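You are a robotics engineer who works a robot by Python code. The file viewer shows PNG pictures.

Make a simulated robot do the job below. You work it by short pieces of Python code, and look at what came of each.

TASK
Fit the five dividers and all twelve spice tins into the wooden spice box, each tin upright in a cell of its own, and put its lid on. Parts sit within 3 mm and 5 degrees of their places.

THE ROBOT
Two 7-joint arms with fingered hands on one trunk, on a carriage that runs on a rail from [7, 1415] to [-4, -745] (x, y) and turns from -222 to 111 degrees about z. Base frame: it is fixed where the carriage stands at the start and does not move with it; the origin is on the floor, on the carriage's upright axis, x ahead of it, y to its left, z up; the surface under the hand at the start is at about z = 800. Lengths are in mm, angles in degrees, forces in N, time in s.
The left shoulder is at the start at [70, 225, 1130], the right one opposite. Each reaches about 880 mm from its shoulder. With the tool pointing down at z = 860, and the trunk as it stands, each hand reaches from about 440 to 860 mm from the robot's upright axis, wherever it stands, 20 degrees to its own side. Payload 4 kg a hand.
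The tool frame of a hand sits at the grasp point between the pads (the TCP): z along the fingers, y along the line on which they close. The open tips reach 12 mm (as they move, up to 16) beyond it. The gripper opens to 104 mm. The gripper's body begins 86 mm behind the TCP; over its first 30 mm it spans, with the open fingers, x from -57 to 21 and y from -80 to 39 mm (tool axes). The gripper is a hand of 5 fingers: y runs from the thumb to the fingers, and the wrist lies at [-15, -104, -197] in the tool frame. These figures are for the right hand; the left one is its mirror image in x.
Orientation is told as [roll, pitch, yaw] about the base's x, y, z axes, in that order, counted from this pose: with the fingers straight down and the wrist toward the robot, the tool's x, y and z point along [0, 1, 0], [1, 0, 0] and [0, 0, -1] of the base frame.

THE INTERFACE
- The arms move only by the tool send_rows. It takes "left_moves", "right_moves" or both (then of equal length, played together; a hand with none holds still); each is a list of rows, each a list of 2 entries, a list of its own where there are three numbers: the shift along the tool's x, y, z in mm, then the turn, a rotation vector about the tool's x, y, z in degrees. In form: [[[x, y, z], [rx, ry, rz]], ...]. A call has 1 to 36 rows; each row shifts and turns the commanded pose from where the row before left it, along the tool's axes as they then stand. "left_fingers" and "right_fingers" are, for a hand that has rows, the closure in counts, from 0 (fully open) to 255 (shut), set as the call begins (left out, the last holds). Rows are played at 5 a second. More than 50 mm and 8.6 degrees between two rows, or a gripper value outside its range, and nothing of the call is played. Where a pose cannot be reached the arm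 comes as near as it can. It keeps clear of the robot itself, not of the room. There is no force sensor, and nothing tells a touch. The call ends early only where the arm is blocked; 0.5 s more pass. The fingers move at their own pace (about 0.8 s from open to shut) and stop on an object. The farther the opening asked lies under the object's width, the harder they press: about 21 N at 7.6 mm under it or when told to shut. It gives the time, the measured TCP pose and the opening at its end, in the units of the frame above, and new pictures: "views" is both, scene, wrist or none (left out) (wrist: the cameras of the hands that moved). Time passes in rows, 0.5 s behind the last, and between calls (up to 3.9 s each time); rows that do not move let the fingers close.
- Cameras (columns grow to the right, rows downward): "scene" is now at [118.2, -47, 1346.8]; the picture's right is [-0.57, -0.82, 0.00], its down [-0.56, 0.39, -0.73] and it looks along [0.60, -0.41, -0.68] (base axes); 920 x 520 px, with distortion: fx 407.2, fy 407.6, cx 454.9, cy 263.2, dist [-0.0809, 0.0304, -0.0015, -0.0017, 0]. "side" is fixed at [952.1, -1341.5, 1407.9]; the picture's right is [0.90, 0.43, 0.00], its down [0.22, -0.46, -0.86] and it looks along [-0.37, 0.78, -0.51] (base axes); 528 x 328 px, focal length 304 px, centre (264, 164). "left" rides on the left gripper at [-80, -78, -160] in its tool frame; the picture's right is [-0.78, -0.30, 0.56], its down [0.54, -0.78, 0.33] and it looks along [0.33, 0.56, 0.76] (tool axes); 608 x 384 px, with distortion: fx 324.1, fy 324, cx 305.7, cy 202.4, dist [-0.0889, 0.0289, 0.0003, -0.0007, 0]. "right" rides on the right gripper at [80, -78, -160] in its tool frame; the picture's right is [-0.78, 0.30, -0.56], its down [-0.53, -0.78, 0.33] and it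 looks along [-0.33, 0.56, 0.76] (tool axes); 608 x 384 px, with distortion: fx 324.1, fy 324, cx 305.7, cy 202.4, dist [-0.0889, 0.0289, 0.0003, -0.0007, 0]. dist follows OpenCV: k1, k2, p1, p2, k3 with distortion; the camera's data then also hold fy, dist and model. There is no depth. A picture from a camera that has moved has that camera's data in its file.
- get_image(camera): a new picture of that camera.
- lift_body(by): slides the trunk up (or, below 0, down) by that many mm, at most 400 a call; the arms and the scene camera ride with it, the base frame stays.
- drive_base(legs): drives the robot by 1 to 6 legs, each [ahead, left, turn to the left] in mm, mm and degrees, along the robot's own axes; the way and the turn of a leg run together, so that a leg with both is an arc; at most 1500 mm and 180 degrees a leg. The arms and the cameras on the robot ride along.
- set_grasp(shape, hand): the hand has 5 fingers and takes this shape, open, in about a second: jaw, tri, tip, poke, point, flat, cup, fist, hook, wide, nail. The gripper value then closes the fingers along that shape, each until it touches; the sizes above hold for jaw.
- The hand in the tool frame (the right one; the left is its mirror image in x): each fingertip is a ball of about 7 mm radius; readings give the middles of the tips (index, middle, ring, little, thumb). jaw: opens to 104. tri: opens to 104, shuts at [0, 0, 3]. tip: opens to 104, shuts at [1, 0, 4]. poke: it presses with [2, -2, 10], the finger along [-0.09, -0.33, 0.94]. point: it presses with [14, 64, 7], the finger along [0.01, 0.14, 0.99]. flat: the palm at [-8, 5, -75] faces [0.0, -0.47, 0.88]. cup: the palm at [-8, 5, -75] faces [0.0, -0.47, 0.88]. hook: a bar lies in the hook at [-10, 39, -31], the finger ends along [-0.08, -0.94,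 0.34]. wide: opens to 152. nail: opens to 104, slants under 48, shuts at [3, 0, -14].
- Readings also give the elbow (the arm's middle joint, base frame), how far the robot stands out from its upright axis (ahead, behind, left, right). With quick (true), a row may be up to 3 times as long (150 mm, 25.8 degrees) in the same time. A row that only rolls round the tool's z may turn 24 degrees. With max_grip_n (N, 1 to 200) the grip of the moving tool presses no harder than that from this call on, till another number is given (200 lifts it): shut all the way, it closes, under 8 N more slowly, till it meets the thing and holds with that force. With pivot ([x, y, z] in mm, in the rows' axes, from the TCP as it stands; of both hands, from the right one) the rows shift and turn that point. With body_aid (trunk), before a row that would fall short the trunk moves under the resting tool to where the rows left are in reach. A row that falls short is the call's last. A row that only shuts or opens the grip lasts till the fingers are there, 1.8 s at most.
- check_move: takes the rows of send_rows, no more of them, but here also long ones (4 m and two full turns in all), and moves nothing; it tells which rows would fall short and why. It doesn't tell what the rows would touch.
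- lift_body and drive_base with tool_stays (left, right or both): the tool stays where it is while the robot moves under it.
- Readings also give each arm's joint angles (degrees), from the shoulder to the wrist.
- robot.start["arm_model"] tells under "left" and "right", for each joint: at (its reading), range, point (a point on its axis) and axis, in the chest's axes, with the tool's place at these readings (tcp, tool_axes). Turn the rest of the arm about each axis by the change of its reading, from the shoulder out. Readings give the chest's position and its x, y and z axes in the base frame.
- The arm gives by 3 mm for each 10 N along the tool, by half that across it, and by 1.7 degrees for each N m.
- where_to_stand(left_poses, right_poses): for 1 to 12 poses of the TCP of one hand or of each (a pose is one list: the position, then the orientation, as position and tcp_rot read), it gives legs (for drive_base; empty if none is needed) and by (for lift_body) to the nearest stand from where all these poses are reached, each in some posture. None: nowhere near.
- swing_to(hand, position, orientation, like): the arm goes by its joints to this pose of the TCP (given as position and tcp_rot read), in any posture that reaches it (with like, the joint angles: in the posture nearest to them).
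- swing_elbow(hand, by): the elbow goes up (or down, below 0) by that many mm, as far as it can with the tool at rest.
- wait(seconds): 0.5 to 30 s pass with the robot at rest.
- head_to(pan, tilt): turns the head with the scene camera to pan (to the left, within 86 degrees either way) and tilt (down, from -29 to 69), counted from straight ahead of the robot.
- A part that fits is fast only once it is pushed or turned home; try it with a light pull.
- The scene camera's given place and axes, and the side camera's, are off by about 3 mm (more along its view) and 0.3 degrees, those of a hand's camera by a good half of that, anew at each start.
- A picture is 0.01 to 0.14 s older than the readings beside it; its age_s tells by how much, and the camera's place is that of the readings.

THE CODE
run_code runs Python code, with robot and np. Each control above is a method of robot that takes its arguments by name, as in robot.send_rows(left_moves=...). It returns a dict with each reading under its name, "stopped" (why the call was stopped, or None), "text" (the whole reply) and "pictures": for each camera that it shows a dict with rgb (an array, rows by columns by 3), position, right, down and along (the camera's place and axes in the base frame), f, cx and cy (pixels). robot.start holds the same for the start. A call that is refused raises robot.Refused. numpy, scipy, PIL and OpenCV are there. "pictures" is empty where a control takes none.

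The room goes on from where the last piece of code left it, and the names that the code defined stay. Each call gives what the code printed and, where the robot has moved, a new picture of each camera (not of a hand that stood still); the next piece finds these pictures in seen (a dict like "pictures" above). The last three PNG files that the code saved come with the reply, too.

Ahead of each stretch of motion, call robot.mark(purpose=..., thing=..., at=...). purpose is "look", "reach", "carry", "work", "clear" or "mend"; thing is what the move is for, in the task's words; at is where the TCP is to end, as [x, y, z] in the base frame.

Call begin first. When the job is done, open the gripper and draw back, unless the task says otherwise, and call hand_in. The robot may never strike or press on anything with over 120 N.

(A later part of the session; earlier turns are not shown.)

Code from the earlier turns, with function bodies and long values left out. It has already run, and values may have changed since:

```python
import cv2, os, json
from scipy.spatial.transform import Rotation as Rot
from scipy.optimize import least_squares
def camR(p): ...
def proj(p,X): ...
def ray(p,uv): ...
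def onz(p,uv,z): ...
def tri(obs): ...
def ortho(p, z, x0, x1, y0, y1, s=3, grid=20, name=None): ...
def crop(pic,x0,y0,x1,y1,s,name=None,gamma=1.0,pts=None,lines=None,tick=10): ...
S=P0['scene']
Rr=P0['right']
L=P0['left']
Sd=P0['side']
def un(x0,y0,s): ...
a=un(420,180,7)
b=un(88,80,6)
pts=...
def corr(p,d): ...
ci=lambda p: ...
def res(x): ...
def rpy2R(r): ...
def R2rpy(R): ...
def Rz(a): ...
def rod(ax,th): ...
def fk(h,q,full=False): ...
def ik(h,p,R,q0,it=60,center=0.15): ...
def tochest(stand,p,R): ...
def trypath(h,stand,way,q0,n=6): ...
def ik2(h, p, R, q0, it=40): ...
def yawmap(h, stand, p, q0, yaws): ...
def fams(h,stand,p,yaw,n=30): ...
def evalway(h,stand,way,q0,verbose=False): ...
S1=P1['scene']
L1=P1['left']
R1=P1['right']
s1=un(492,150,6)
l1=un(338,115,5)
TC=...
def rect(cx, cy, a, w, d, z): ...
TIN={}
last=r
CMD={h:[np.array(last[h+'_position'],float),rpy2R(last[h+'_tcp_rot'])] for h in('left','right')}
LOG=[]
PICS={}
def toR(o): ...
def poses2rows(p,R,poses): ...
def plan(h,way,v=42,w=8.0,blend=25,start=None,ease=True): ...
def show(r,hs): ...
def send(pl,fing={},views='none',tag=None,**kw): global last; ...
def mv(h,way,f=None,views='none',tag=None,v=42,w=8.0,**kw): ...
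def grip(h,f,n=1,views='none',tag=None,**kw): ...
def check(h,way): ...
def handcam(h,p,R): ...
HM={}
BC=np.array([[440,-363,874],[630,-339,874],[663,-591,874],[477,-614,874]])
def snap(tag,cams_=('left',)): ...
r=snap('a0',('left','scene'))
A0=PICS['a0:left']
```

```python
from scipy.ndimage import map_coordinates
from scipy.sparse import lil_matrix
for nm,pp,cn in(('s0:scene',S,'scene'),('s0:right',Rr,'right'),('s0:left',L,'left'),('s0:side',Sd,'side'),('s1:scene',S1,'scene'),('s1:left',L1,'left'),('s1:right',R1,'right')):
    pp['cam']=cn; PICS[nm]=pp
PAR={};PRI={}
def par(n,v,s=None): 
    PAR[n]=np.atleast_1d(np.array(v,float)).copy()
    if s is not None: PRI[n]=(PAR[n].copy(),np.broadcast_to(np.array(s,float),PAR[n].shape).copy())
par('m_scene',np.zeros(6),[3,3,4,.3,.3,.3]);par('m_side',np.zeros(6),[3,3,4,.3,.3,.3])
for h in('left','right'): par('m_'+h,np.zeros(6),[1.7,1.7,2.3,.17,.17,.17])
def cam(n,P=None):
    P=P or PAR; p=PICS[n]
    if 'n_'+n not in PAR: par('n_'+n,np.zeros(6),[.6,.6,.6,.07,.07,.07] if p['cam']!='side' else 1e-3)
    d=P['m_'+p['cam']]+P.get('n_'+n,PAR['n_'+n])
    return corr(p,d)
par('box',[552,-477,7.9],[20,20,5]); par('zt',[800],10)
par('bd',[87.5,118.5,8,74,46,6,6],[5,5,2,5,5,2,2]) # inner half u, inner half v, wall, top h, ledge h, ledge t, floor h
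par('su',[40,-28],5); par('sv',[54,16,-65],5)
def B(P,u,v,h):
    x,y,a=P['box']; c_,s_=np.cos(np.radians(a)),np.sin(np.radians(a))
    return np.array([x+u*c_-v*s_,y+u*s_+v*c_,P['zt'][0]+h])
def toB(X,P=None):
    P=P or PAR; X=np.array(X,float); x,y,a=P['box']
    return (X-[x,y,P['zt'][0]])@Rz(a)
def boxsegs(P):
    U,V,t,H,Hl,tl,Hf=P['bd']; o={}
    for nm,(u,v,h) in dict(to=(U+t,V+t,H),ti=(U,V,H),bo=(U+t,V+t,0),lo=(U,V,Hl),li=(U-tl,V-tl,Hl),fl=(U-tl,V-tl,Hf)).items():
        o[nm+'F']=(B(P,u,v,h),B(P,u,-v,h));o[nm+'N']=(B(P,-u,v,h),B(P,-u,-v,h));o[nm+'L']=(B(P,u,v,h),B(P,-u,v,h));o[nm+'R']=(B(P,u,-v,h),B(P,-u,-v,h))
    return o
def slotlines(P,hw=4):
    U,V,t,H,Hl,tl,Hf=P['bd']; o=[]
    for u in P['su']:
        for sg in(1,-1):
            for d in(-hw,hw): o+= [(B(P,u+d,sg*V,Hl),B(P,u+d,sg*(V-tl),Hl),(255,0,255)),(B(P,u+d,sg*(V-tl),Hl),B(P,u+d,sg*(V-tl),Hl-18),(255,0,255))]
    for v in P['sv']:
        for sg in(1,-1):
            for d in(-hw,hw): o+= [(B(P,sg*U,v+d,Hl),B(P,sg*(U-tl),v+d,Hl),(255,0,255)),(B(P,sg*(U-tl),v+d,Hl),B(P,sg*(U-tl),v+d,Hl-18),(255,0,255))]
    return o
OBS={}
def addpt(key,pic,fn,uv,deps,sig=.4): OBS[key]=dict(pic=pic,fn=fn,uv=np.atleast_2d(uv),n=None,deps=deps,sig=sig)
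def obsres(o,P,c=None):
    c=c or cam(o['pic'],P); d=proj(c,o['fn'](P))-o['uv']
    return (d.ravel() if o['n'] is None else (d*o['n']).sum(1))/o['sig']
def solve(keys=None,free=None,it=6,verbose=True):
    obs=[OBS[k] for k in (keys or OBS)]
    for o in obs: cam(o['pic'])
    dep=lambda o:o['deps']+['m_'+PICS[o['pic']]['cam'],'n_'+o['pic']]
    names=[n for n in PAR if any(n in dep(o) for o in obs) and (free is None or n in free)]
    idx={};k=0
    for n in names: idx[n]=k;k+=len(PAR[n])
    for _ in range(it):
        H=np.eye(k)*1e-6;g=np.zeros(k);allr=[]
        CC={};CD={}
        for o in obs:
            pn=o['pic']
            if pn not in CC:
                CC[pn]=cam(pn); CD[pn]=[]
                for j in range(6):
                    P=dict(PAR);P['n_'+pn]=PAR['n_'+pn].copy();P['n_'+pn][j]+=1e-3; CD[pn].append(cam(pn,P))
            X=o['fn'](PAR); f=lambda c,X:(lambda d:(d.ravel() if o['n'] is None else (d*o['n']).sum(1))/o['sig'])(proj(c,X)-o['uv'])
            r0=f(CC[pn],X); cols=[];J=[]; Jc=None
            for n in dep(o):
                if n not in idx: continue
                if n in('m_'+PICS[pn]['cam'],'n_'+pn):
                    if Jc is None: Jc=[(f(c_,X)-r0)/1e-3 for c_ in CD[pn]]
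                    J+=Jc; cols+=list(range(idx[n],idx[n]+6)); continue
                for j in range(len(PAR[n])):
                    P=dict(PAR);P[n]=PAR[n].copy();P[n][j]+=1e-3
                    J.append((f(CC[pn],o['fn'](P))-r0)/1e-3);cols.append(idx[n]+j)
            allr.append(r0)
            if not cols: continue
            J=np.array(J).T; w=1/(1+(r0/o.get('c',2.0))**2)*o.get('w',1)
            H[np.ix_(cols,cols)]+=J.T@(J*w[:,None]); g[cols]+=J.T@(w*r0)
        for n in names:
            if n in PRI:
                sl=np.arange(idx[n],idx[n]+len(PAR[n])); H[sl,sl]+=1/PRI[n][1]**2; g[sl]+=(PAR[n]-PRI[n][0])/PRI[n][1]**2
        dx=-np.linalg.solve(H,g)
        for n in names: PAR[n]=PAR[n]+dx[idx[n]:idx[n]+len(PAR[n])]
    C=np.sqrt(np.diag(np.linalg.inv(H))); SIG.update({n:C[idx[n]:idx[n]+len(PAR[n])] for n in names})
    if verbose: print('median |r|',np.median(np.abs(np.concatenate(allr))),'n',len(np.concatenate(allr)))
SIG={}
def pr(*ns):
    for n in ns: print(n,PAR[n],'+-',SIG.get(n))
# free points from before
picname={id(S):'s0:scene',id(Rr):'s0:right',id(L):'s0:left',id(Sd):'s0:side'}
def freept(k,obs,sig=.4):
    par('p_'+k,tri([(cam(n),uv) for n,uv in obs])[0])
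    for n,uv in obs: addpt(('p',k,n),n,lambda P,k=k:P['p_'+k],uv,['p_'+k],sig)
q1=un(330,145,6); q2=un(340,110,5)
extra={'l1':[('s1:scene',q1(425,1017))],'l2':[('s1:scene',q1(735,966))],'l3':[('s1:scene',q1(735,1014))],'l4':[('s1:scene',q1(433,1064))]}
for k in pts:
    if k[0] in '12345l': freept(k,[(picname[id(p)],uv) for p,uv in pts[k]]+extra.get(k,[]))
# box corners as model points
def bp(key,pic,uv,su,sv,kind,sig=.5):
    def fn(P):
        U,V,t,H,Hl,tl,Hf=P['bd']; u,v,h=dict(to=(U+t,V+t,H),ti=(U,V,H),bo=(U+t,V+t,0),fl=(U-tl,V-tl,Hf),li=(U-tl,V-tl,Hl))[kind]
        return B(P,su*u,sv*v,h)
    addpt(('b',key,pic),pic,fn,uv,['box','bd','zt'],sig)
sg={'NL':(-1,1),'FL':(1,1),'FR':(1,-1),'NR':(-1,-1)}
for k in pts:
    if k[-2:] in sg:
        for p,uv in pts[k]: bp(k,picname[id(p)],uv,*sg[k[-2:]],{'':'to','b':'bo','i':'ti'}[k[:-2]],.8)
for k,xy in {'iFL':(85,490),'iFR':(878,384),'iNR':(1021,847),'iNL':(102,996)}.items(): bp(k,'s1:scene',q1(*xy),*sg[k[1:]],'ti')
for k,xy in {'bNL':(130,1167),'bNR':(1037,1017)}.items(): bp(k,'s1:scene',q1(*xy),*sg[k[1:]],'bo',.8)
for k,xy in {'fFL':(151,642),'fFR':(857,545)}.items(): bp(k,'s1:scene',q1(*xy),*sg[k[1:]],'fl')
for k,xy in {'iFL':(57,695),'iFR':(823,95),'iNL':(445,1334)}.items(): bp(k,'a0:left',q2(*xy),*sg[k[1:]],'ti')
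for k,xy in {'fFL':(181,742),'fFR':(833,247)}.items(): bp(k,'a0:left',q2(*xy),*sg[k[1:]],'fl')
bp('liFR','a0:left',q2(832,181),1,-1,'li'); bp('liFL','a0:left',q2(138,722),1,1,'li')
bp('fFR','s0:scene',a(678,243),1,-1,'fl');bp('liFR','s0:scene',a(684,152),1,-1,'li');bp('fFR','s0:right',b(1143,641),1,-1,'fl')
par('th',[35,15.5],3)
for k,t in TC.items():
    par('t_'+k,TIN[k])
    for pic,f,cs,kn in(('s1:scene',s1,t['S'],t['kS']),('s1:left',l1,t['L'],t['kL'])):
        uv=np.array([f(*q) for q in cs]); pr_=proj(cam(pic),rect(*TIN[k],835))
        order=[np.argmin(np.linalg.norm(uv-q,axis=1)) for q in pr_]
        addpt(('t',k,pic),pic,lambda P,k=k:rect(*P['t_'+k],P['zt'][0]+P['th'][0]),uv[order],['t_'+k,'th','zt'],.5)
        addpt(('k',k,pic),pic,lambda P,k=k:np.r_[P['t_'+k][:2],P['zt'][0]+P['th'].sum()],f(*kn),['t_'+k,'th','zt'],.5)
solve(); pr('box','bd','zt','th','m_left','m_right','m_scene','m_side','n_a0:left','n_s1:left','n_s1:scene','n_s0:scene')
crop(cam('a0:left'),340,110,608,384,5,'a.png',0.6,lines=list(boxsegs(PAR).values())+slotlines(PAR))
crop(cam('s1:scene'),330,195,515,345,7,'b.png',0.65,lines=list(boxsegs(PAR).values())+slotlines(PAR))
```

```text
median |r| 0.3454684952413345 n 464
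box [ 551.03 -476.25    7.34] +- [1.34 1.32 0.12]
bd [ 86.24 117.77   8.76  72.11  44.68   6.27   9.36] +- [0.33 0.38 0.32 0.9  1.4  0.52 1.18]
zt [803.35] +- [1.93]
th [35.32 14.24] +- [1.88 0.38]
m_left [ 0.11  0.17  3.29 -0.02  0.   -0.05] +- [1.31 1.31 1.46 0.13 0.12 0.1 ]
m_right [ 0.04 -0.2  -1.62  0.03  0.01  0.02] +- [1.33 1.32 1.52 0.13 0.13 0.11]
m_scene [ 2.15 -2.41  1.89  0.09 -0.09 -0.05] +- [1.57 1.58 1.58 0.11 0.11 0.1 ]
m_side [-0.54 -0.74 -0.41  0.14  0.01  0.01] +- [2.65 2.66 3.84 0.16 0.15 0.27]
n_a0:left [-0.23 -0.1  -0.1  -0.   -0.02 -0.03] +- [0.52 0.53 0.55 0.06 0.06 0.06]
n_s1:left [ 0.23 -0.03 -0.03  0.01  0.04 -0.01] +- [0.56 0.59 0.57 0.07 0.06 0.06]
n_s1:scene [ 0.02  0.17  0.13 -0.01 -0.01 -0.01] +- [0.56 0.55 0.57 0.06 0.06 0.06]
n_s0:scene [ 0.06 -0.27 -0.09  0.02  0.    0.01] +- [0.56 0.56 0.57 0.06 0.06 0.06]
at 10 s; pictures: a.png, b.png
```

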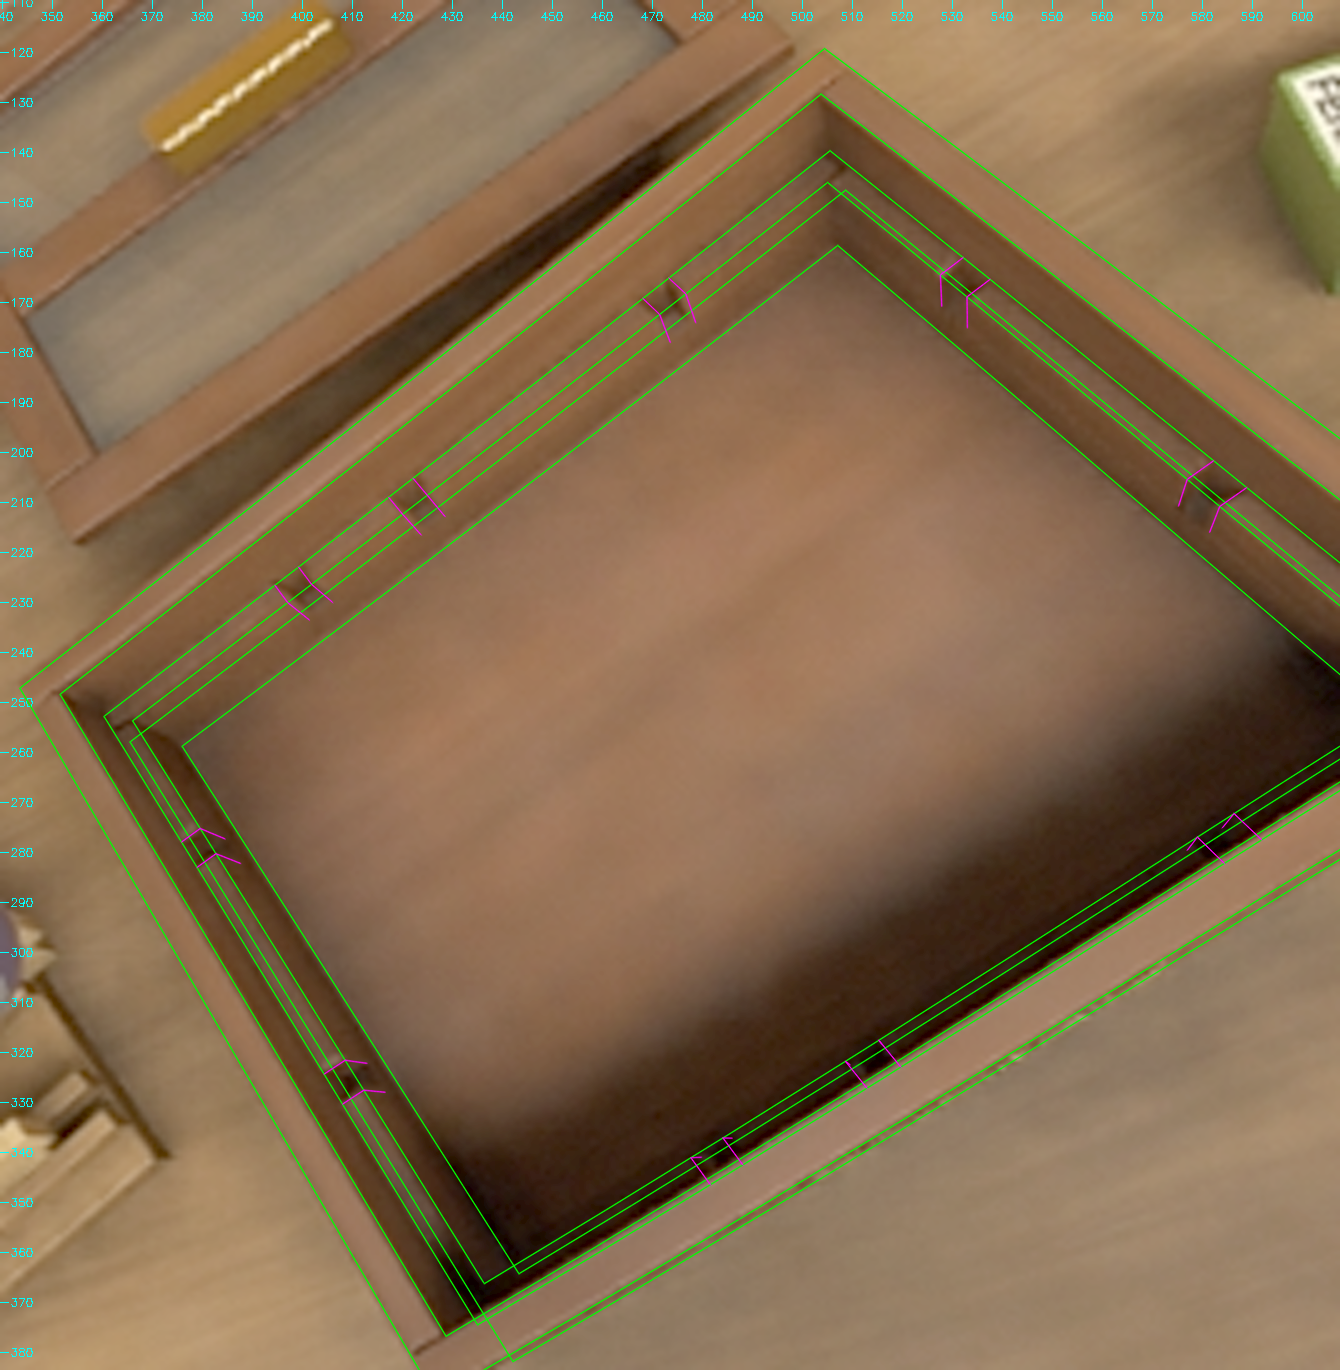

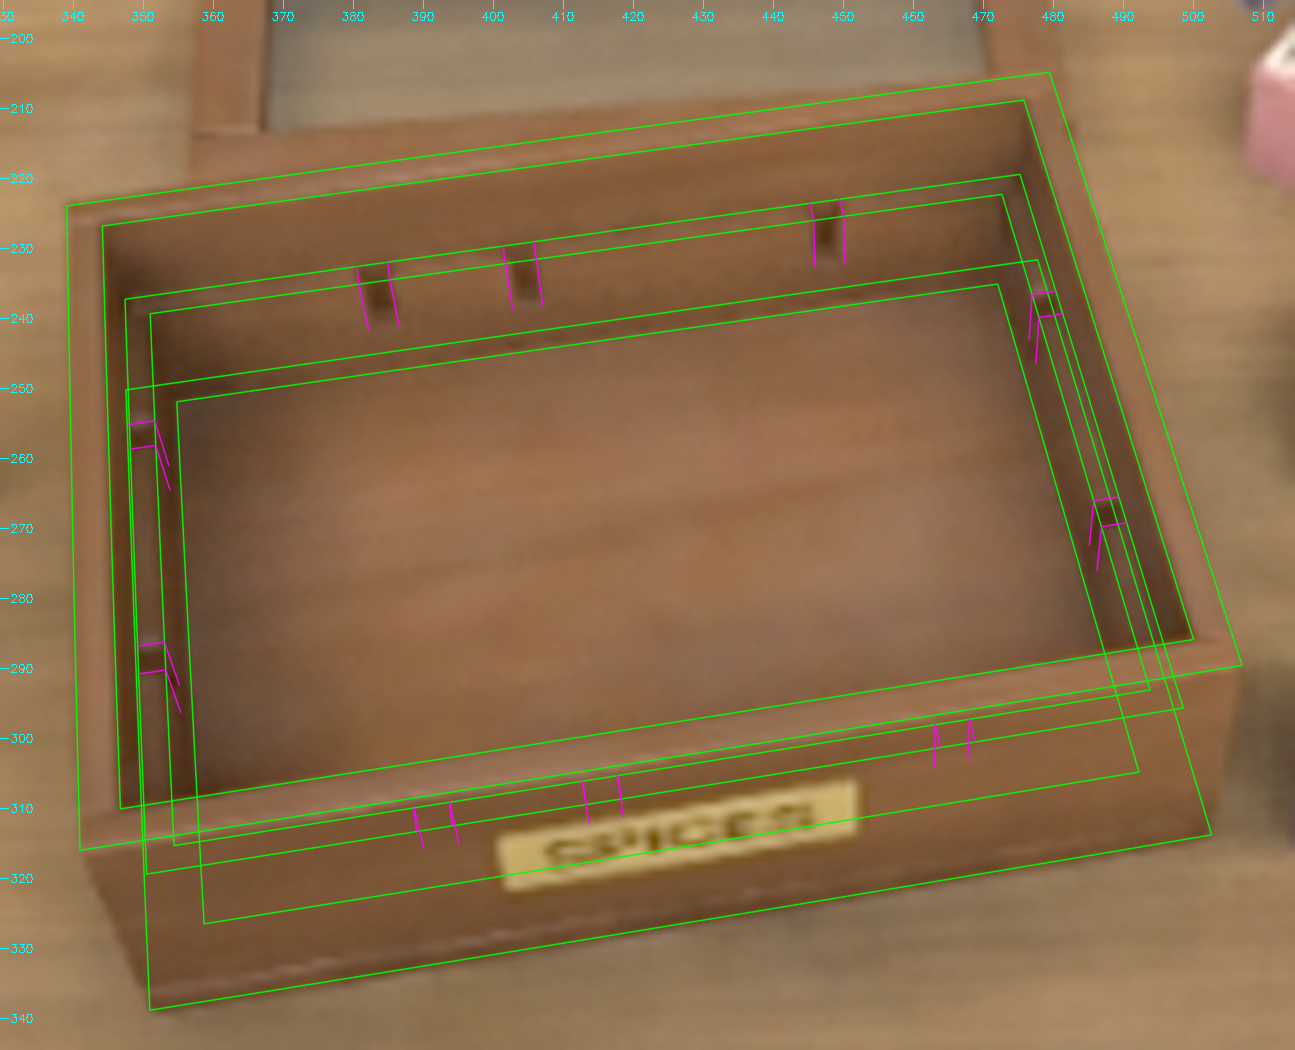

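```python
for d in '12345':
    A_,B_=PAR['p_'+d+'L'],PAR['p_'+d+'R']; u=(B_-A_)/np.linalg.norm(B_-A_)
    print(d,(A_+B_)/2,np.linalg.norm(B_-A_),np.degrees(np.arctan2(u[0],-u[1])),[round((PAR['p_'+d+s]-(A_+B_)/2)@u,1) for s in 'abc' if 'p_'+d+s in PAR])
A_,B_=PAR['p_1L'],PAR['p_1R']; u=(B_-A_)/np.linalg.norm(B_-A_); g=(A_+B_)/2+u*7
r=mv('left',[([g[0]-15,g[1]-25,925],14.3),([g[0],g[1],885],14.3,25)],f=185,v=45)
snap('a1',('left','scene'))
crop(cam('a1:left'),200,60,608,384,3,'a.png',0.8)
```

```text
1 [ 684.18 -154.11  851.71] 229.26594215572413 14.446920044620745 [np.float64(-54.4), np.float64(-16.5), np.float64(64.8)]
2 [ 640.64 -165.14  850.88] 169.76857709031222 14.720833175995914 [np.float64(-28.5), np.float64(39.4)]
3 [ 597.1  -176.45  850.23] 169.2339390368476 14.54690895111691 [np.float64(-40.6), np.float64(27.3)]
4 [ 553.86 -187.41  850.68] 230.79069333084826 14.44766116138149 [np.float64(-65.0), np.float64(14.4), np.float64(52.4)]
5 [ 510.15 -198.55  850.54] 169.9729418424288 14.326797470323047 [np.float64(39.3)]
left pos [ 686.5 -160.9  887.5] rot [0.2, -0.1, 14.0] err [ 0.58 -0.01  2.5 ] [ 0.22 -0.05 -0.3 ] open 26.9 
   q [82.0, 70.9, -98.3, 91.0, -127.5, 53.1, -115.8] tips [[-8.7, 21.8, 3.4], [9.1, 20.8, 4.7], [0.4, -22.8, 3.2]]
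t 12.5 chest [-1.0, -494.1, 1192.5] stopped None
at 12 s; pictures: scene, left, side, a.png
```

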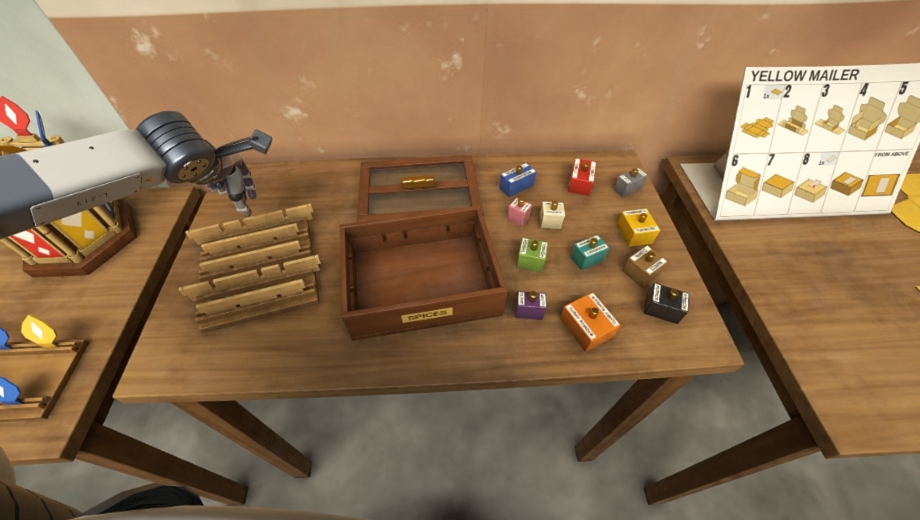

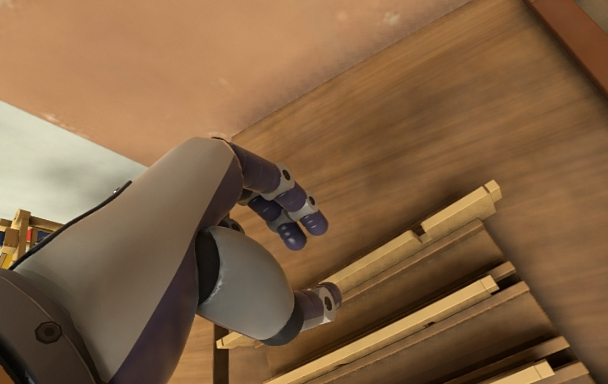

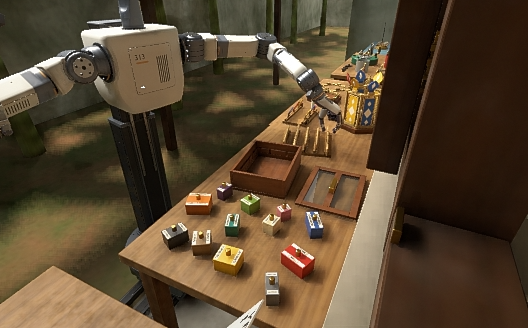

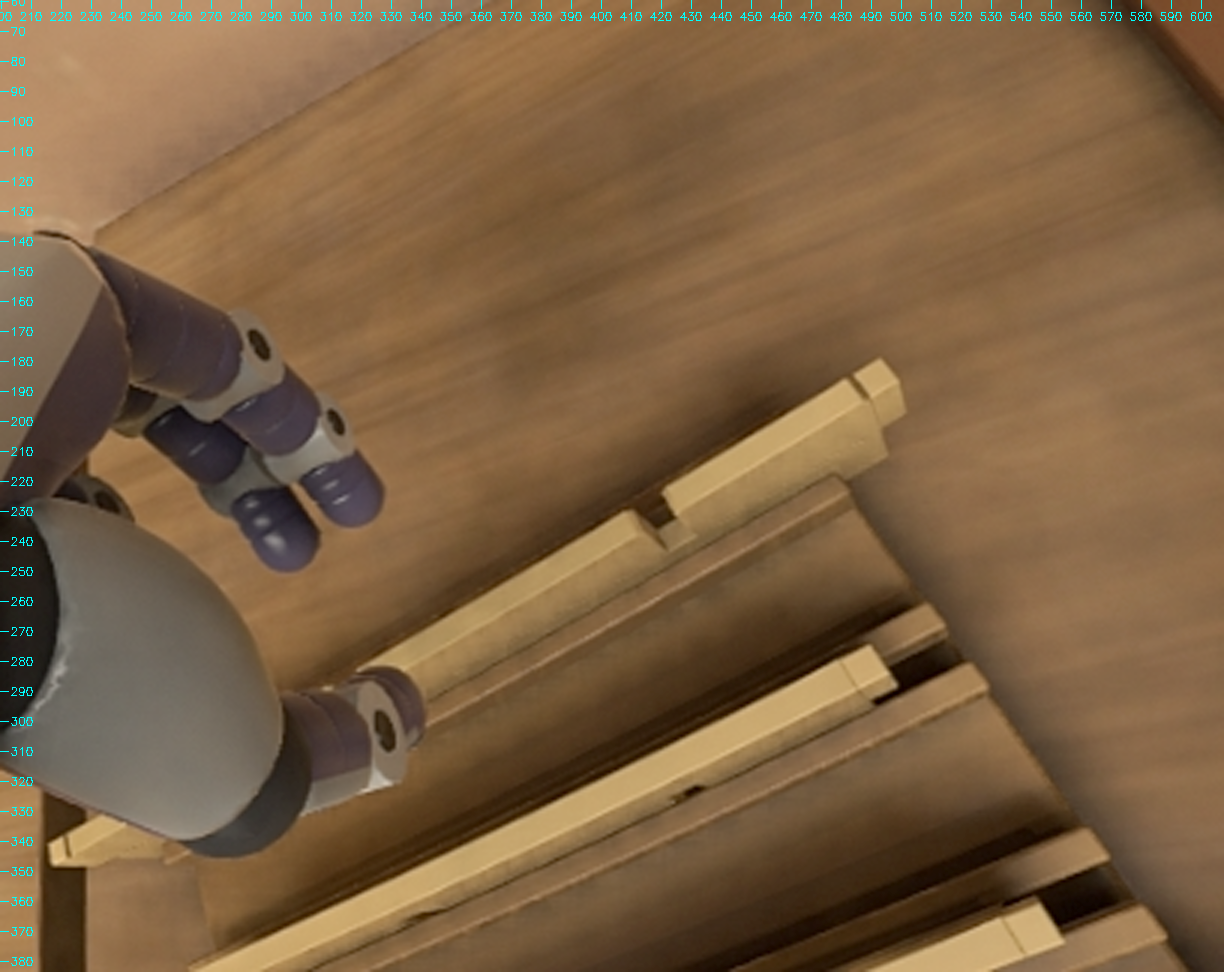

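```python
def tcp_from_cam(p,h):
    R=camR(p).T@HMn[h][1]; R=Rot.from_matrix(R).as_matrix(); return p['position']-R@HMn[h][0],R
def orth(M): return Rot.from_matrix(M).as_matrix()
HMn={'left':(np.array([-80.,-78,-160]),orth(HM['left'][1])),'right':(np.array([80.,-78,-160]),orth(HM['right'][1]))}
for n in('s0:left','s1:left','a0:left','a1:left'):
    p,R=tcp_from_cam(PICS[n],'left'); print(n,p,R2rpy(R))
print(CMD['left'][0],last['left_position'])
pf,Rf=fk('left',last['left_joint angles']); C=np.array(last['chest axes']).T; print(C@pf+last['chest position'],R2rpy(orth(C@Rf)))
print(PICS['a1:left']['read'])
c1=cam('a1:left')
tips=np.array(last['left_position'])+np.array(last['left_fingertips'])[[0,1,4]]@rpy2R(last['left_tcp_rot']).T
crop(c1,400,165,530,305,9,'a.png',0.8,pts=[PAR['p_'+k] for k in('1R','1c','2R')])
crop(c1,205,200,355,360,8,'b.png',0.8,pts=list(tips)+[PAR['p_1L']])
```

```text
s0:left [ 566.44  -85.98 1224.98] [ 0.1 -0.1  0.1]
s1:left [ 529.4  -709.09 1285.48] [  0.16  -0.04 -13.36]
a0:left [ 524.18 -397.79 1098.64] [ 0.12 -0.2  -0.09]
a1:left [ 687.96 -160.53  885.71] [ 0.3  -0.22 14.03]
[ 685.92 -160.89  885.  ] [686.5, -160.9, 887.5]
[ 688.64 -160.14  886.41] [ 0.27 -0.11 14.1 ]
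{'stopped': None, 'taken': ''}
at 12 s; pictures: a.png, b.png
```

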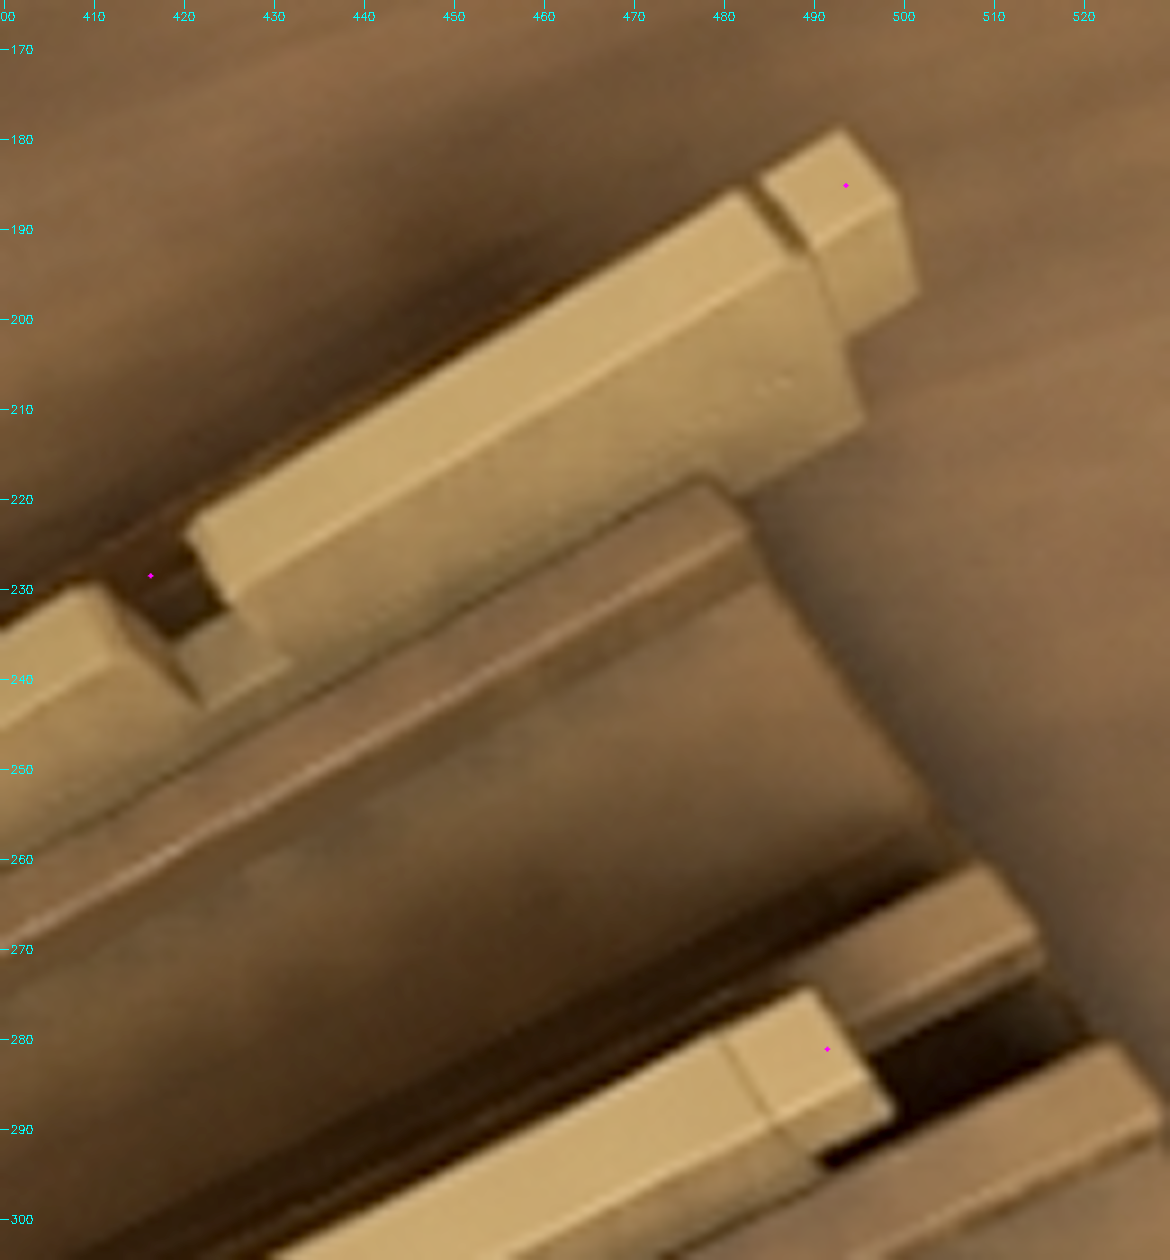

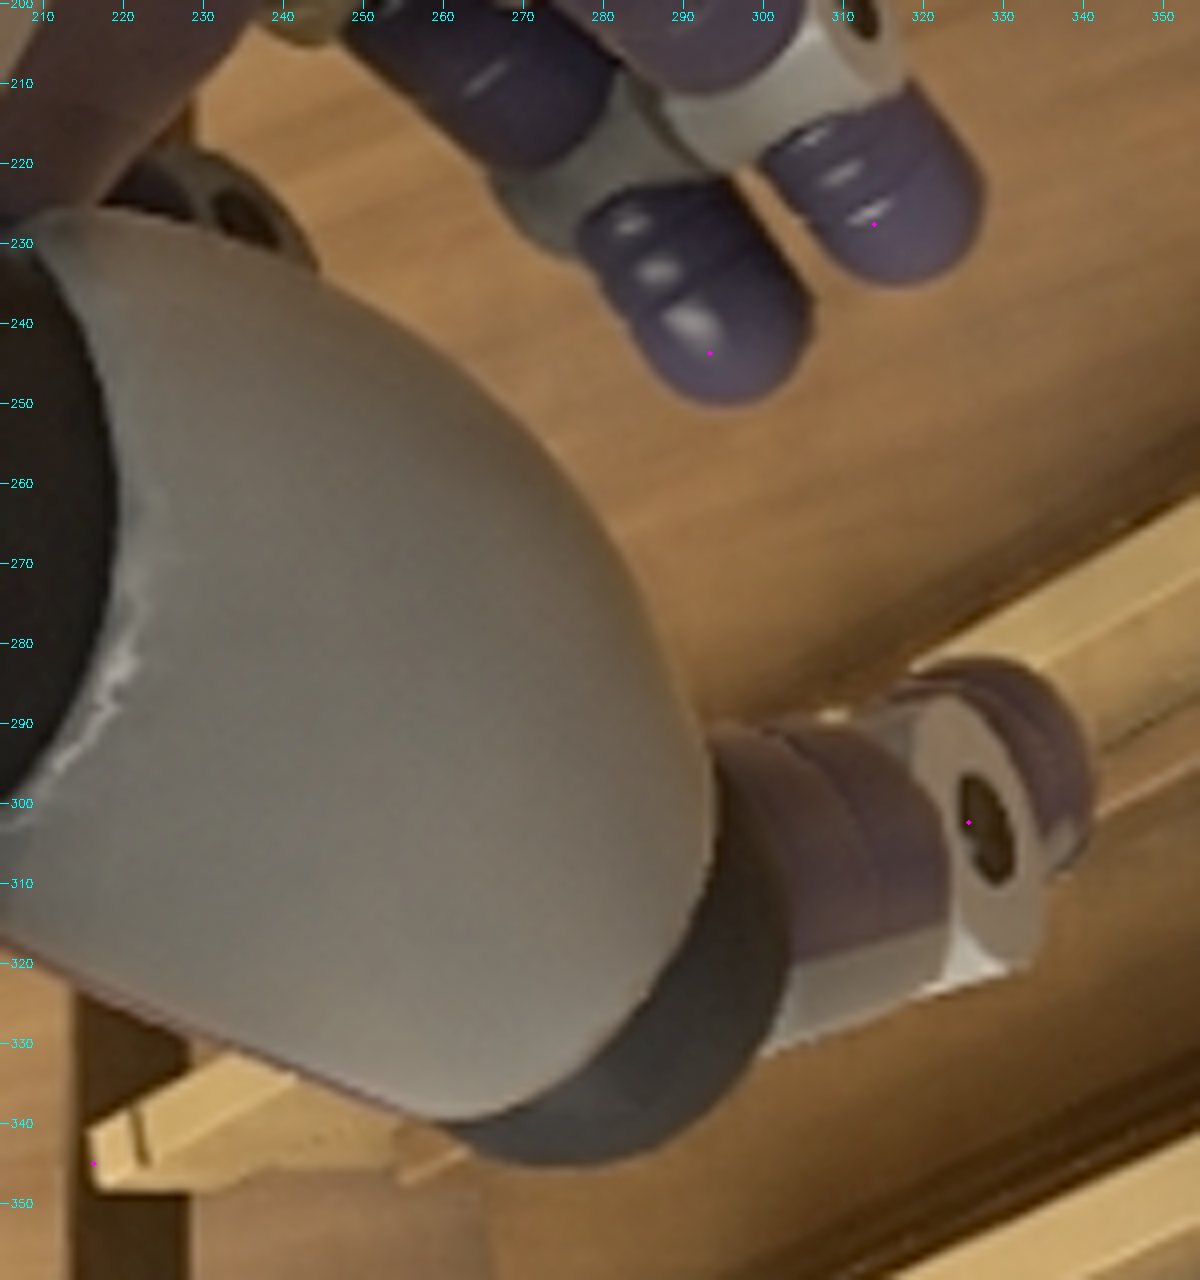

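```python
for n in PRI:
    if n.startswith('n_') and 'side' not in n: PRI[n]=(np.zeros(6),np.array([.8,.8,.8,.09,.09,.09]))
def cam(n,P=None):
    P=P or PAR; p=PICS[n]
    if 'n_'+n not in PAR: par('n_'+n,np.zeros(6),[.8,.8,.8,.09,.09,.09] if p['cam']!='side' else 1e-3)
    return corr(p,P['m_'+p['cam']]+P.get('n_'+n,PAR['n_'+n]))
def snap(tag,cams_=('left',)):
    for c_ in cams_:
        r=robot.get_image(camera=c_); p_=r['pictures'][c_]; p_['cam']=c_
        p_['read']={k:v for k,v in last.items() if k not in('pictures','text')}; p_['cmd']={h:(CMD[h][0].copy(),CMD[h][1].copy()) for h in CMD}; PICS[tag+':'+c_]=p_
PICS['a1:left']['read']={k:v for k,v in last.items() if k not in('pictures','text')}
PICS['a0:left']['read']=LOG[0][2]
HANDPOLY=np.array([(0,262),(55,235),(130,178),(185,133),(228,132),(285,160),(312,192),(333,218),(336,250),(338,275),(347,295),(340,325),(303,337),(285,350),(260,348),(215,326),(200,335),(180,384),(0,384)])
def handmask(n,poly=None):
    p=PICS[n]; m=np.zeros(p['rgb'].shape[:2],np.uint8)
    if p['cam'] in('left','right'):
        q=(HANDPOLY if poly is None else poly).copy()
        if p['cam']=='right': q[:,0]=611-q[:,0]
        cv2.fillPoly(m,[q.astype(np.int32)],1)
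    return m
def poseR(d): return Rot.from_euler('ZXY',d[3:6],degrees=True).as_matrix()
par('dl',[116.5,86,6.5,38,6.5,18,8.5,19],[3,3,1,4,2,4,1.5,4]) # half long, half short, thickness, height, tab l, tab h, notch w, notch depth
DK={'1':('L',1),'4':('L',-1),'2':('S',-1),'3':('S',1),'5':('S',-1)}
def divboxes(P,k):
    Ll,Ls,t,H,tl,th,nw,nd=P['dl']; ty,sg=DK[k]; Lh=Ll if ty=='L' else Ls
    ns=np.sort(sg*(P['sv'] if ty=='L' else P['su'])); ys=[-Lh+tl]+[n+d for n in ns for d in(-nw/2,nw/2)]+[Lh-tl]
    bx=[(-Lh,-Lh+tl,-th,0),(Lh-tl,Lh,-th,0)]+[(ys[i],ys[i+1],-H,0) for i in range(0,len(ys),2)]
    bx+=[(n-nw/2,n+nw/2,-H,-nd) if ty=='L' else (n-nw/2,n+nw/2,-H+nd,0) for n in ns]
    return [(np.array([-t/2,b_[0],b_[2]]),np.array([t/2,b_[1],b_[3]])) for b_ in bx]
def divlocal(P,k):
    Ll,Ls,t,H,tl,th,nw,nd=P['dl']; ty,sg=DK[k]; Lh=Ll if ty=='L' else Ls
    ns=np.sort(sg*(P['sv'] if ty=='L' else P['su']))
    o=[(-Lh,0)]
    if ty=='L':
        for n in ns: o+=[(n-nw/2,0),(n-nw/2,-nd),(n+nw/2,-nd),(n+nw/2,0)]
    o+=[(Lh,0),(Lh,-th),(Lh-tl,-th),(Lh-tl,-H)]
    if ty=='S':
        for n in ns[::-1]: o+=[(n+nw/2,-H),(n+nw/2,-H+nd),(n-nw/2,-H+nd),(n-nw/2,-H)]
    o+=[(-Lh+tl,-H),(-Lh+tl,-th),(-Lh,-th)]
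    sg_=[]
    for i,(y,z) in enumerate(o):
        y2,z2=o[(i+1)%len(o)]
        sg_+=[[(t/2,y,z),(t/2,y2,z2)],[(-t/2,y,z),(-t/2,y2,z2)],[(-t/2,y,z),(t/2,y,z)]]
    return np.array(sg_)
def divsegs(P,k,name): d=P[name]; return divlocal(P,k)@poseR(d).T+d[:3]
def occ_div(k,name): d=PAR[name]; return [(d[:3],poseR(d),lo,hi) for lo,hi in divboxes(PAR,k)]
def occ_box():
    U,V,t,H,Hl,tl,Hf=PAR['bd']; o=B(PAR,0,0,0);R=Rz(PAR['box'][2]); bs=[]
    for (a_,b_,c_,d_,h) in[(U,U+t,-V-t,V+t,H),(-U-t,-U,-V-t,V+t,H),(-U,U,V,V+t,H),(-U,U,-V-t,-V,H),(U-tl,U,-V,V,Hl),(-U,-U+tl,-V,V,Hl),(-U,U,V-tl,V,Hl),(-U,U,-V,-V+tl,Hl),(-U,U,-V,V,Hf)]:
        bs.append((o,R,np.array([a_,c_,0]),np.array([b_,d_,h])))
    return bs
def hidden(c,X,occ,eps=.35):
    hid=np.zeros(len(X),bool)
    for o,R,lo,hi in occ:
        A=(X-o)@R; C=(c['position']-o)@R; D=C-A; D[np.abs(D)<1e-9]=1e-9
        t1=(lo+eps-A)/D;t2=(hi-eps-A)/D; tn=np.minimum(t1,t2).max(1);tf=np.maximum(t1,t2).min(1)
        hid|=(tf>tn)&(tf>0)&(tn<1)
    return hid
def edges(key,pic,segfn,deps,occ=(),rad=2.5,step=5,mask=None,sig=.45,ming=4,w=1,sel=None,minlen=5):
    c=cam(pic); SG=segfn(PAR); im=c['rgb'].astype(np.float32); H_,W_=im.shape[:2]
    if mask is None: mask=handmask(pic)
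    I=[];T=[]
    for i,(A_,B_) in enumerate(SG):
        if sel is not None and not sel(i): continue
        if min((A_-c['position'])@c['along'],(B_-c['position'])@c['along'])<40: continue
        q=proj(c,[A_,B_]); ln=np.linalg.norm(q[1]-q[0])
        if ln<minlen or ln>3000: continue
        m=max(1,int((ln-3)/step)); mg=min(.5,2.5/ln)
        ts=[.5] if m==1 else np.linspace(mg,1-mg,m)
        I+=[i]*m;T+=list(ts)
    if not I: OBS.pop(key,None); return 0
    I=np.array(I);T=np.array(T)
    X=SG[I,0]*(1-T[:,None])+SG[I,1]*T[:,None]; uv=proj(c,X); tg=proj(c,X+(SG[I,1]-SG[I,0])*1e-3)-uv; tg/=np.linalg.norm(tg,axis=1,keepdims=True); nn=np.c_[-tg[:,1],tg[:,0]]
    cc=(X-c['position'])@camR(c).T
    ok=(uv[:,0]>4)&(uv[:,0]<W_-5)&(uv[:,1]>4)&(uv[:,1]<H_-5)&(np.hypot(cc[:,0],cc[:,1])<1.6*cc[:,2])
    ok[ok]=mask[uv[ok,1].round().astype(int),uv[ok,0].round().astype(int)]==0
    ok&=~hidden(c,X,occ)
    I,T,uv,tg,nn=I[ok],T[ok],uv[ok],tg[ok],nn[ok]
    if not len(I): OBS.pop(key,None); return 0
    ds=np.arange(-rad-1,rad+1.01,.25); al=np.array([-1.5,-.75,0,.75,1.5])
    Q=uv[:,None,None,:]+ds[None,:,None,None]*nn[:,None,None,:]+al[None,None,:,None]*tg[:,None,None,:]
    prof=np.stack([map_coordinates(im[...,ch],[Q[...,1],Q[...,0]],order=3,mode='nearest').mean(2) for ch in range(3)],-1)
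    g=np.linalg.norm(prof[:,4:]-prof[:,:-4],axis=2); dd=ds[2:-2]
    ismax=np.zeros_like(g,bool); ismax[:,1:-1]=(g[:,1:-1]>=g[:,:-2])&(g[:,1:-1]>g[:,2:])
    sc=np.where(ismax,np.sqrt(g)*np.exp(-.5*(dd/(rad*.6))**2),0); j=sc.argmax(1); ar=np.arange(len(j))
    good=(sc[ar,j]>0)&(g[ar,j]>ming)&(np.abs(dd[j])<=rad); j=np.clip(j,1,len(dd)-2)
    den=g[ar,j-1]-2*g[ar,j]+g[ar,j+1]; off=dd[j]+.25*.5*(g[ar,j-1]-g[ar,j+1])/np.where(np.abs(den)<1e-6,-1,den)
    I,T,uv,nn,off,gm=I[good],T[good],uv[good],nn[good],off[good],g[ar,j][good]
    if not len(I): OBS.pop(key,None); return 0
    cnt=np.bincount(I)[I]
    def fn(P):
        s_=segfn(P); return s_[I,0]*(1-T[:,None])+s_[I,1]*T[:,None]
    OBS[key]=dict(pic=pic,fn=fn,uv=uv+nn*off[:,None],n=nn,deps=deps,sig=sig,w=w*np.minimum(1,gm/20)*np.minimum(1,4/cnt),c=1.5,I=I)
    return len(I)
def vis_lines(c,SG,occ,col=(0,255,0)):
    out=[]
    for A_,B_ in SG:
        n=max(2,int(np.linalg.norm(B_-A_)/4)); X=A_+(B_-A_)*np.linspace(0,1,n+1)[:,None]; M=(X[1:]+X[:-1])/2; hd=hidden(c,M,occ)
        cc=(M-c['position'])@camR(c).T; hd|=np.hypot(cc[:,0],cc[:,1])>1.6*cc[:,2]
        out+=[(X[i],X[i+1],col) for i in range(n) if not hd[i]]
    return out
for d in '12345':
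    A_,B_=PAR['p_'+d+'L'],PAR['p_'+d+'R']; u=B_-A_
    par('r'+d,np.r_[(A_+B_)/2,np.degrees(np.arctan2(u[0],-u[1])),0,0],[9,9,9,3,.05,2.5])
def occ_rack():
    o=[]
    for d in '12345':
        r_=PAR['r'+d]; R=Rz(r_[3])
        for sg in(1,-1): o.append((r_[:3],R,np.array([sg*7.5-3.5,-97,-50]),np.array([sg*7.5+3.5,97,-26])))
        o.append((r_[:3],R,np.array([-25,-97,-50]),np.array([25,97,-37])))
    return o
INRACK=list('12345')
def rackedges(pic,ks,rad=2.5,**kw):
    occ=sum([occ_div(k,'r'+k) for k in ks],[])+occ_rack()+occ_box()
    return [edges(('r',k,pic),pic,lambda P,k=k:divsegs(P,k,'r'+k),['r'+k,'dl','su','sv'],occ,rad,**kw) for k in ks]
for rad in(3,2,1.5):
    print(rackedges('a1:left','12345',rad))
    for pic in('s0:scene','s0:left','s0:right','s1:scene'): rackedges(pic,'12345',1.5,w=.5)
    solve(it=3)
pr('dl','su','sv','r1','r2','r3','r4','r5','zt','m_left','n_a1:left')
c1=cam('a1:left'); occ=sum([occ_div(k,'r'+k) for k in INRACK],[])+occ_rack()
crop(c1,200,160,608,384,3,'a.png',0.8,lines=sum([vis_lines(c1,divsegs(PAR,k,'r'+k),occ) for k in INRACK],[]))
c1=cam('s0:scene')
crop(c1,255,225,455,390,6,'b.png',0.8,lines=sum([vis_lines(c1,divsegs(PAR,k,'r'+k),occ) for k in INRACK],[]))
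```

```text
[94, 99, 14, 0, 0]
median |r| 0.28335476991348413 n 1685
[90, 102, 22, 0, 0]
median |r| 0.28114179933852174 n 1768
[90, 101, 22, 0, 0]
median |r| 0.2775886880243097 n 1759
dl [116.93  85.9    6.11  35.13   5.87  17.05   7.21  18.61] +- [0.32 0.24 0.07 0.54 0.17 0.66 0.2  0.48]
su [ 39.84 -28.22] +- [0.24 0.33]
sv [ 52.73  14.7  -64.62] +- [0.36 0.38 0.25]
r1 [ 684.85 -153.31  849.63   14.38   -0.     -0.23] +- [1.32 1.23 1.55 0.13 0.05 0.42]
r2 [ 641.33 -164.57  849.65   14.45    0.      0.92] +- [1.28 1.2  1.54 0.15 0.05 0.52]
r3 [ 597.63 -175.72  849.67   14.4     0.      3.08] +- [1.26 1.19 1.52 0.2  0.05 0.27]
r4 [ 553.97 -186.83  849.65   14.37   -0.      0.26] +- [1.24 1.19 1.5  0.13 0.05 0.59]
r5 [ 510.36 -197.85  849.31   14.31   -0.     -0.95] +- [1.23 1.19 1.55 0.18 0.05 0.53]
zt [803.02] +- [1.81]
m_left [-0.13  0.69  3.25  0.05  0.04 -0.07] +- [1.23 1.21 1.33 0.11 0.1  0.1 ]
n_a1:left [-0.17  0.25 -0.05  0.    0.01 -0.01] +- [0.62 0.64 0.69 0.08 0.08 0.07]
at 12 s; pictures: a.png, b.png
```

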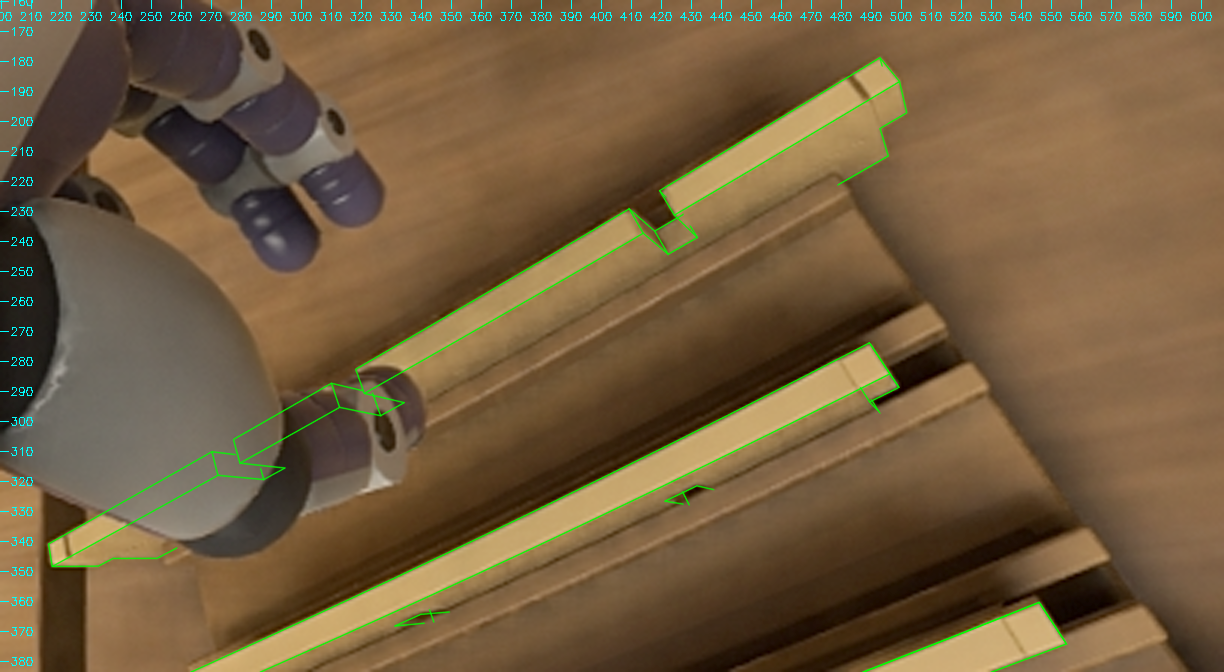

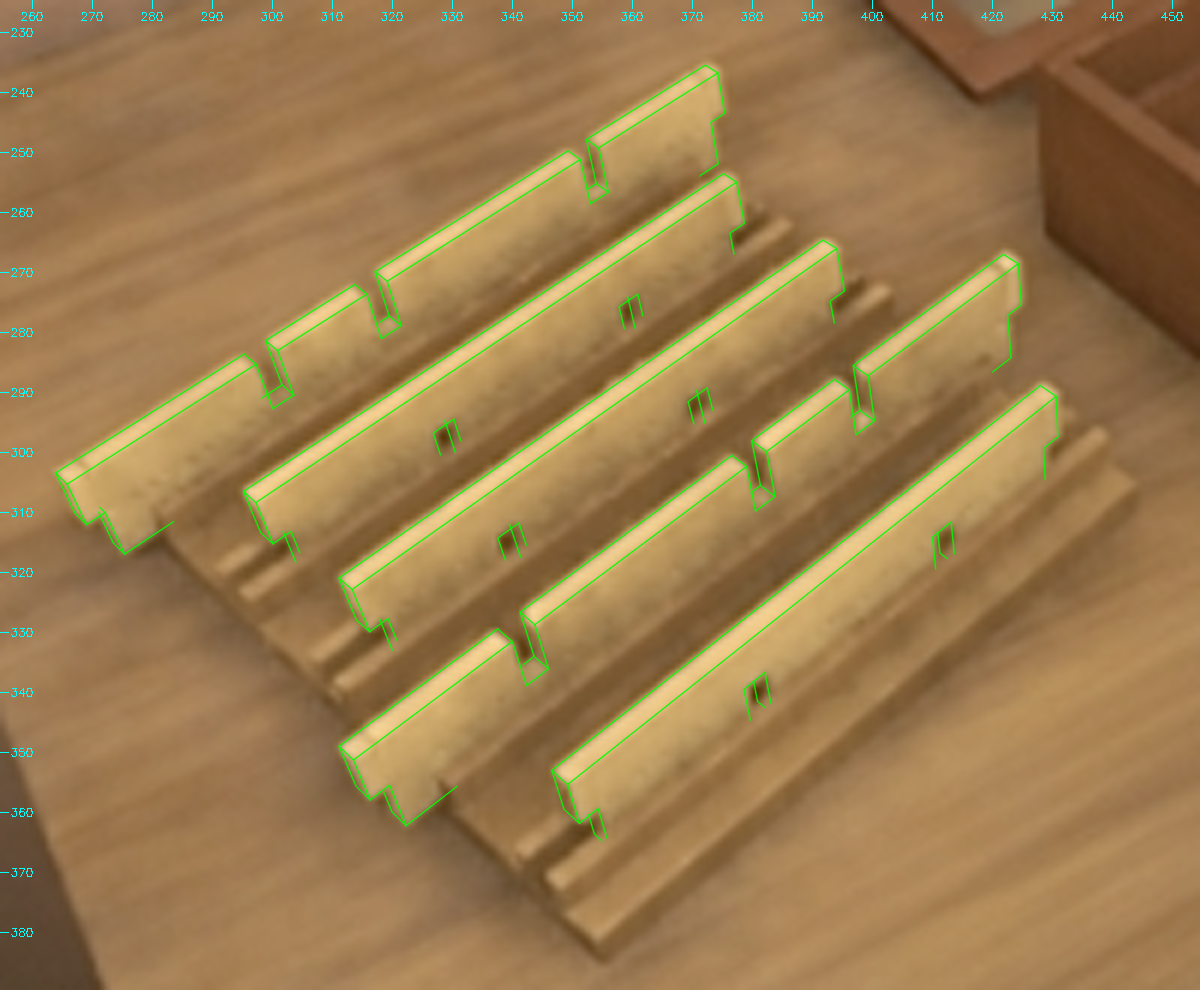

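```python
def toolpic(n):
    p=PICS[n]; h=p['cam']; q={k:p[k] for k in('f','fy','cx','cy','dist','rgb','cam')}
    q['position']=HMn[h][0].copy(); q['right'],q['down'],q['along']=HMn[h][1]
    PICS['T'+n]=q
    if 'n_T'+n not in PAR: par('n_T'+n,np.zeros(6),1e-3)
    return 'T'+n
def fitball(im,c0,r0,a0,a1):
    im=im.astype(np.float32); c_=np.array(c0,float); r_=r0
    for rad in(4,2,1.5):
        an=np.radians(np.linspace(a0,a1,25)); D=np.c_[np.cos(an),np.sin(an)]; ds=np.arange(-rad-1,rad+1.01,.25)
        Q=c_+D[:,None,:]*(r_+ds)[None,:,None]
        f=im[...,2]/(im[...,0]+20)
        pf=map_coordinates(f,[Q[...,1],Q[...,0]],order=1); g=pf[:,:-4]-pf[:,4:]; E=c_+D*(r_+ds[2:-2][g.argmax(1)])[:,None]
        o=least_squares(lambda x:np.r_[np.linalg.norm(E-x[:2],axis=1)-x[2],(x[2]-r0)*.7],np.r_[c_,r_],loss='soft_l1',f_scale=.3); c_,r_=o.x[:2],o.x[2]
    return c_,r_
def tipobs(n,which=(0,1)):
    h=PICS[n]['cam']; tn=toolpic(n); c=cam(tn); T=np.array(PICS[n]['read'][h+'_fingertips'])
    for i in which:
        uv=proj(c,T[i])[0]; r0=7.1*324/np.linalg.norm(T[i]-c['position'])
        c_,r_=fitball(c['rgb'],uv,r0,*( (-20,140) if h=='left' else (40,200)))
        print(n,i,'pred',uv,'meas',c_,'r',round(r0,1),round(r_,1))
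        addpt(('tip',n,i),tn,lambda P,X=T[i]:X,c_,[],1.0)
tipobs('a0:left');tipobs('a1:left')
PICS['s0:left']['read']=robot.start; PICS['s0:right']['read']=robot.start
```

```text
a0:left 0 pred [314.86 224.87] meas [314.82 221.87] r 11.4 10.6
a0:left 1 pred [291.98 238.1 ] meas [294.1  236.35] r 11.0 9.5
a1:left 0 pred [314.76 225.87] meas [316.69 225.19] r 11.4 9.2
a1:left 1 pred [294.38 241.91] meas [294.9  239.82] r 11.0 9.5
at 12 s; pictures: none, as the robot has not moved
```

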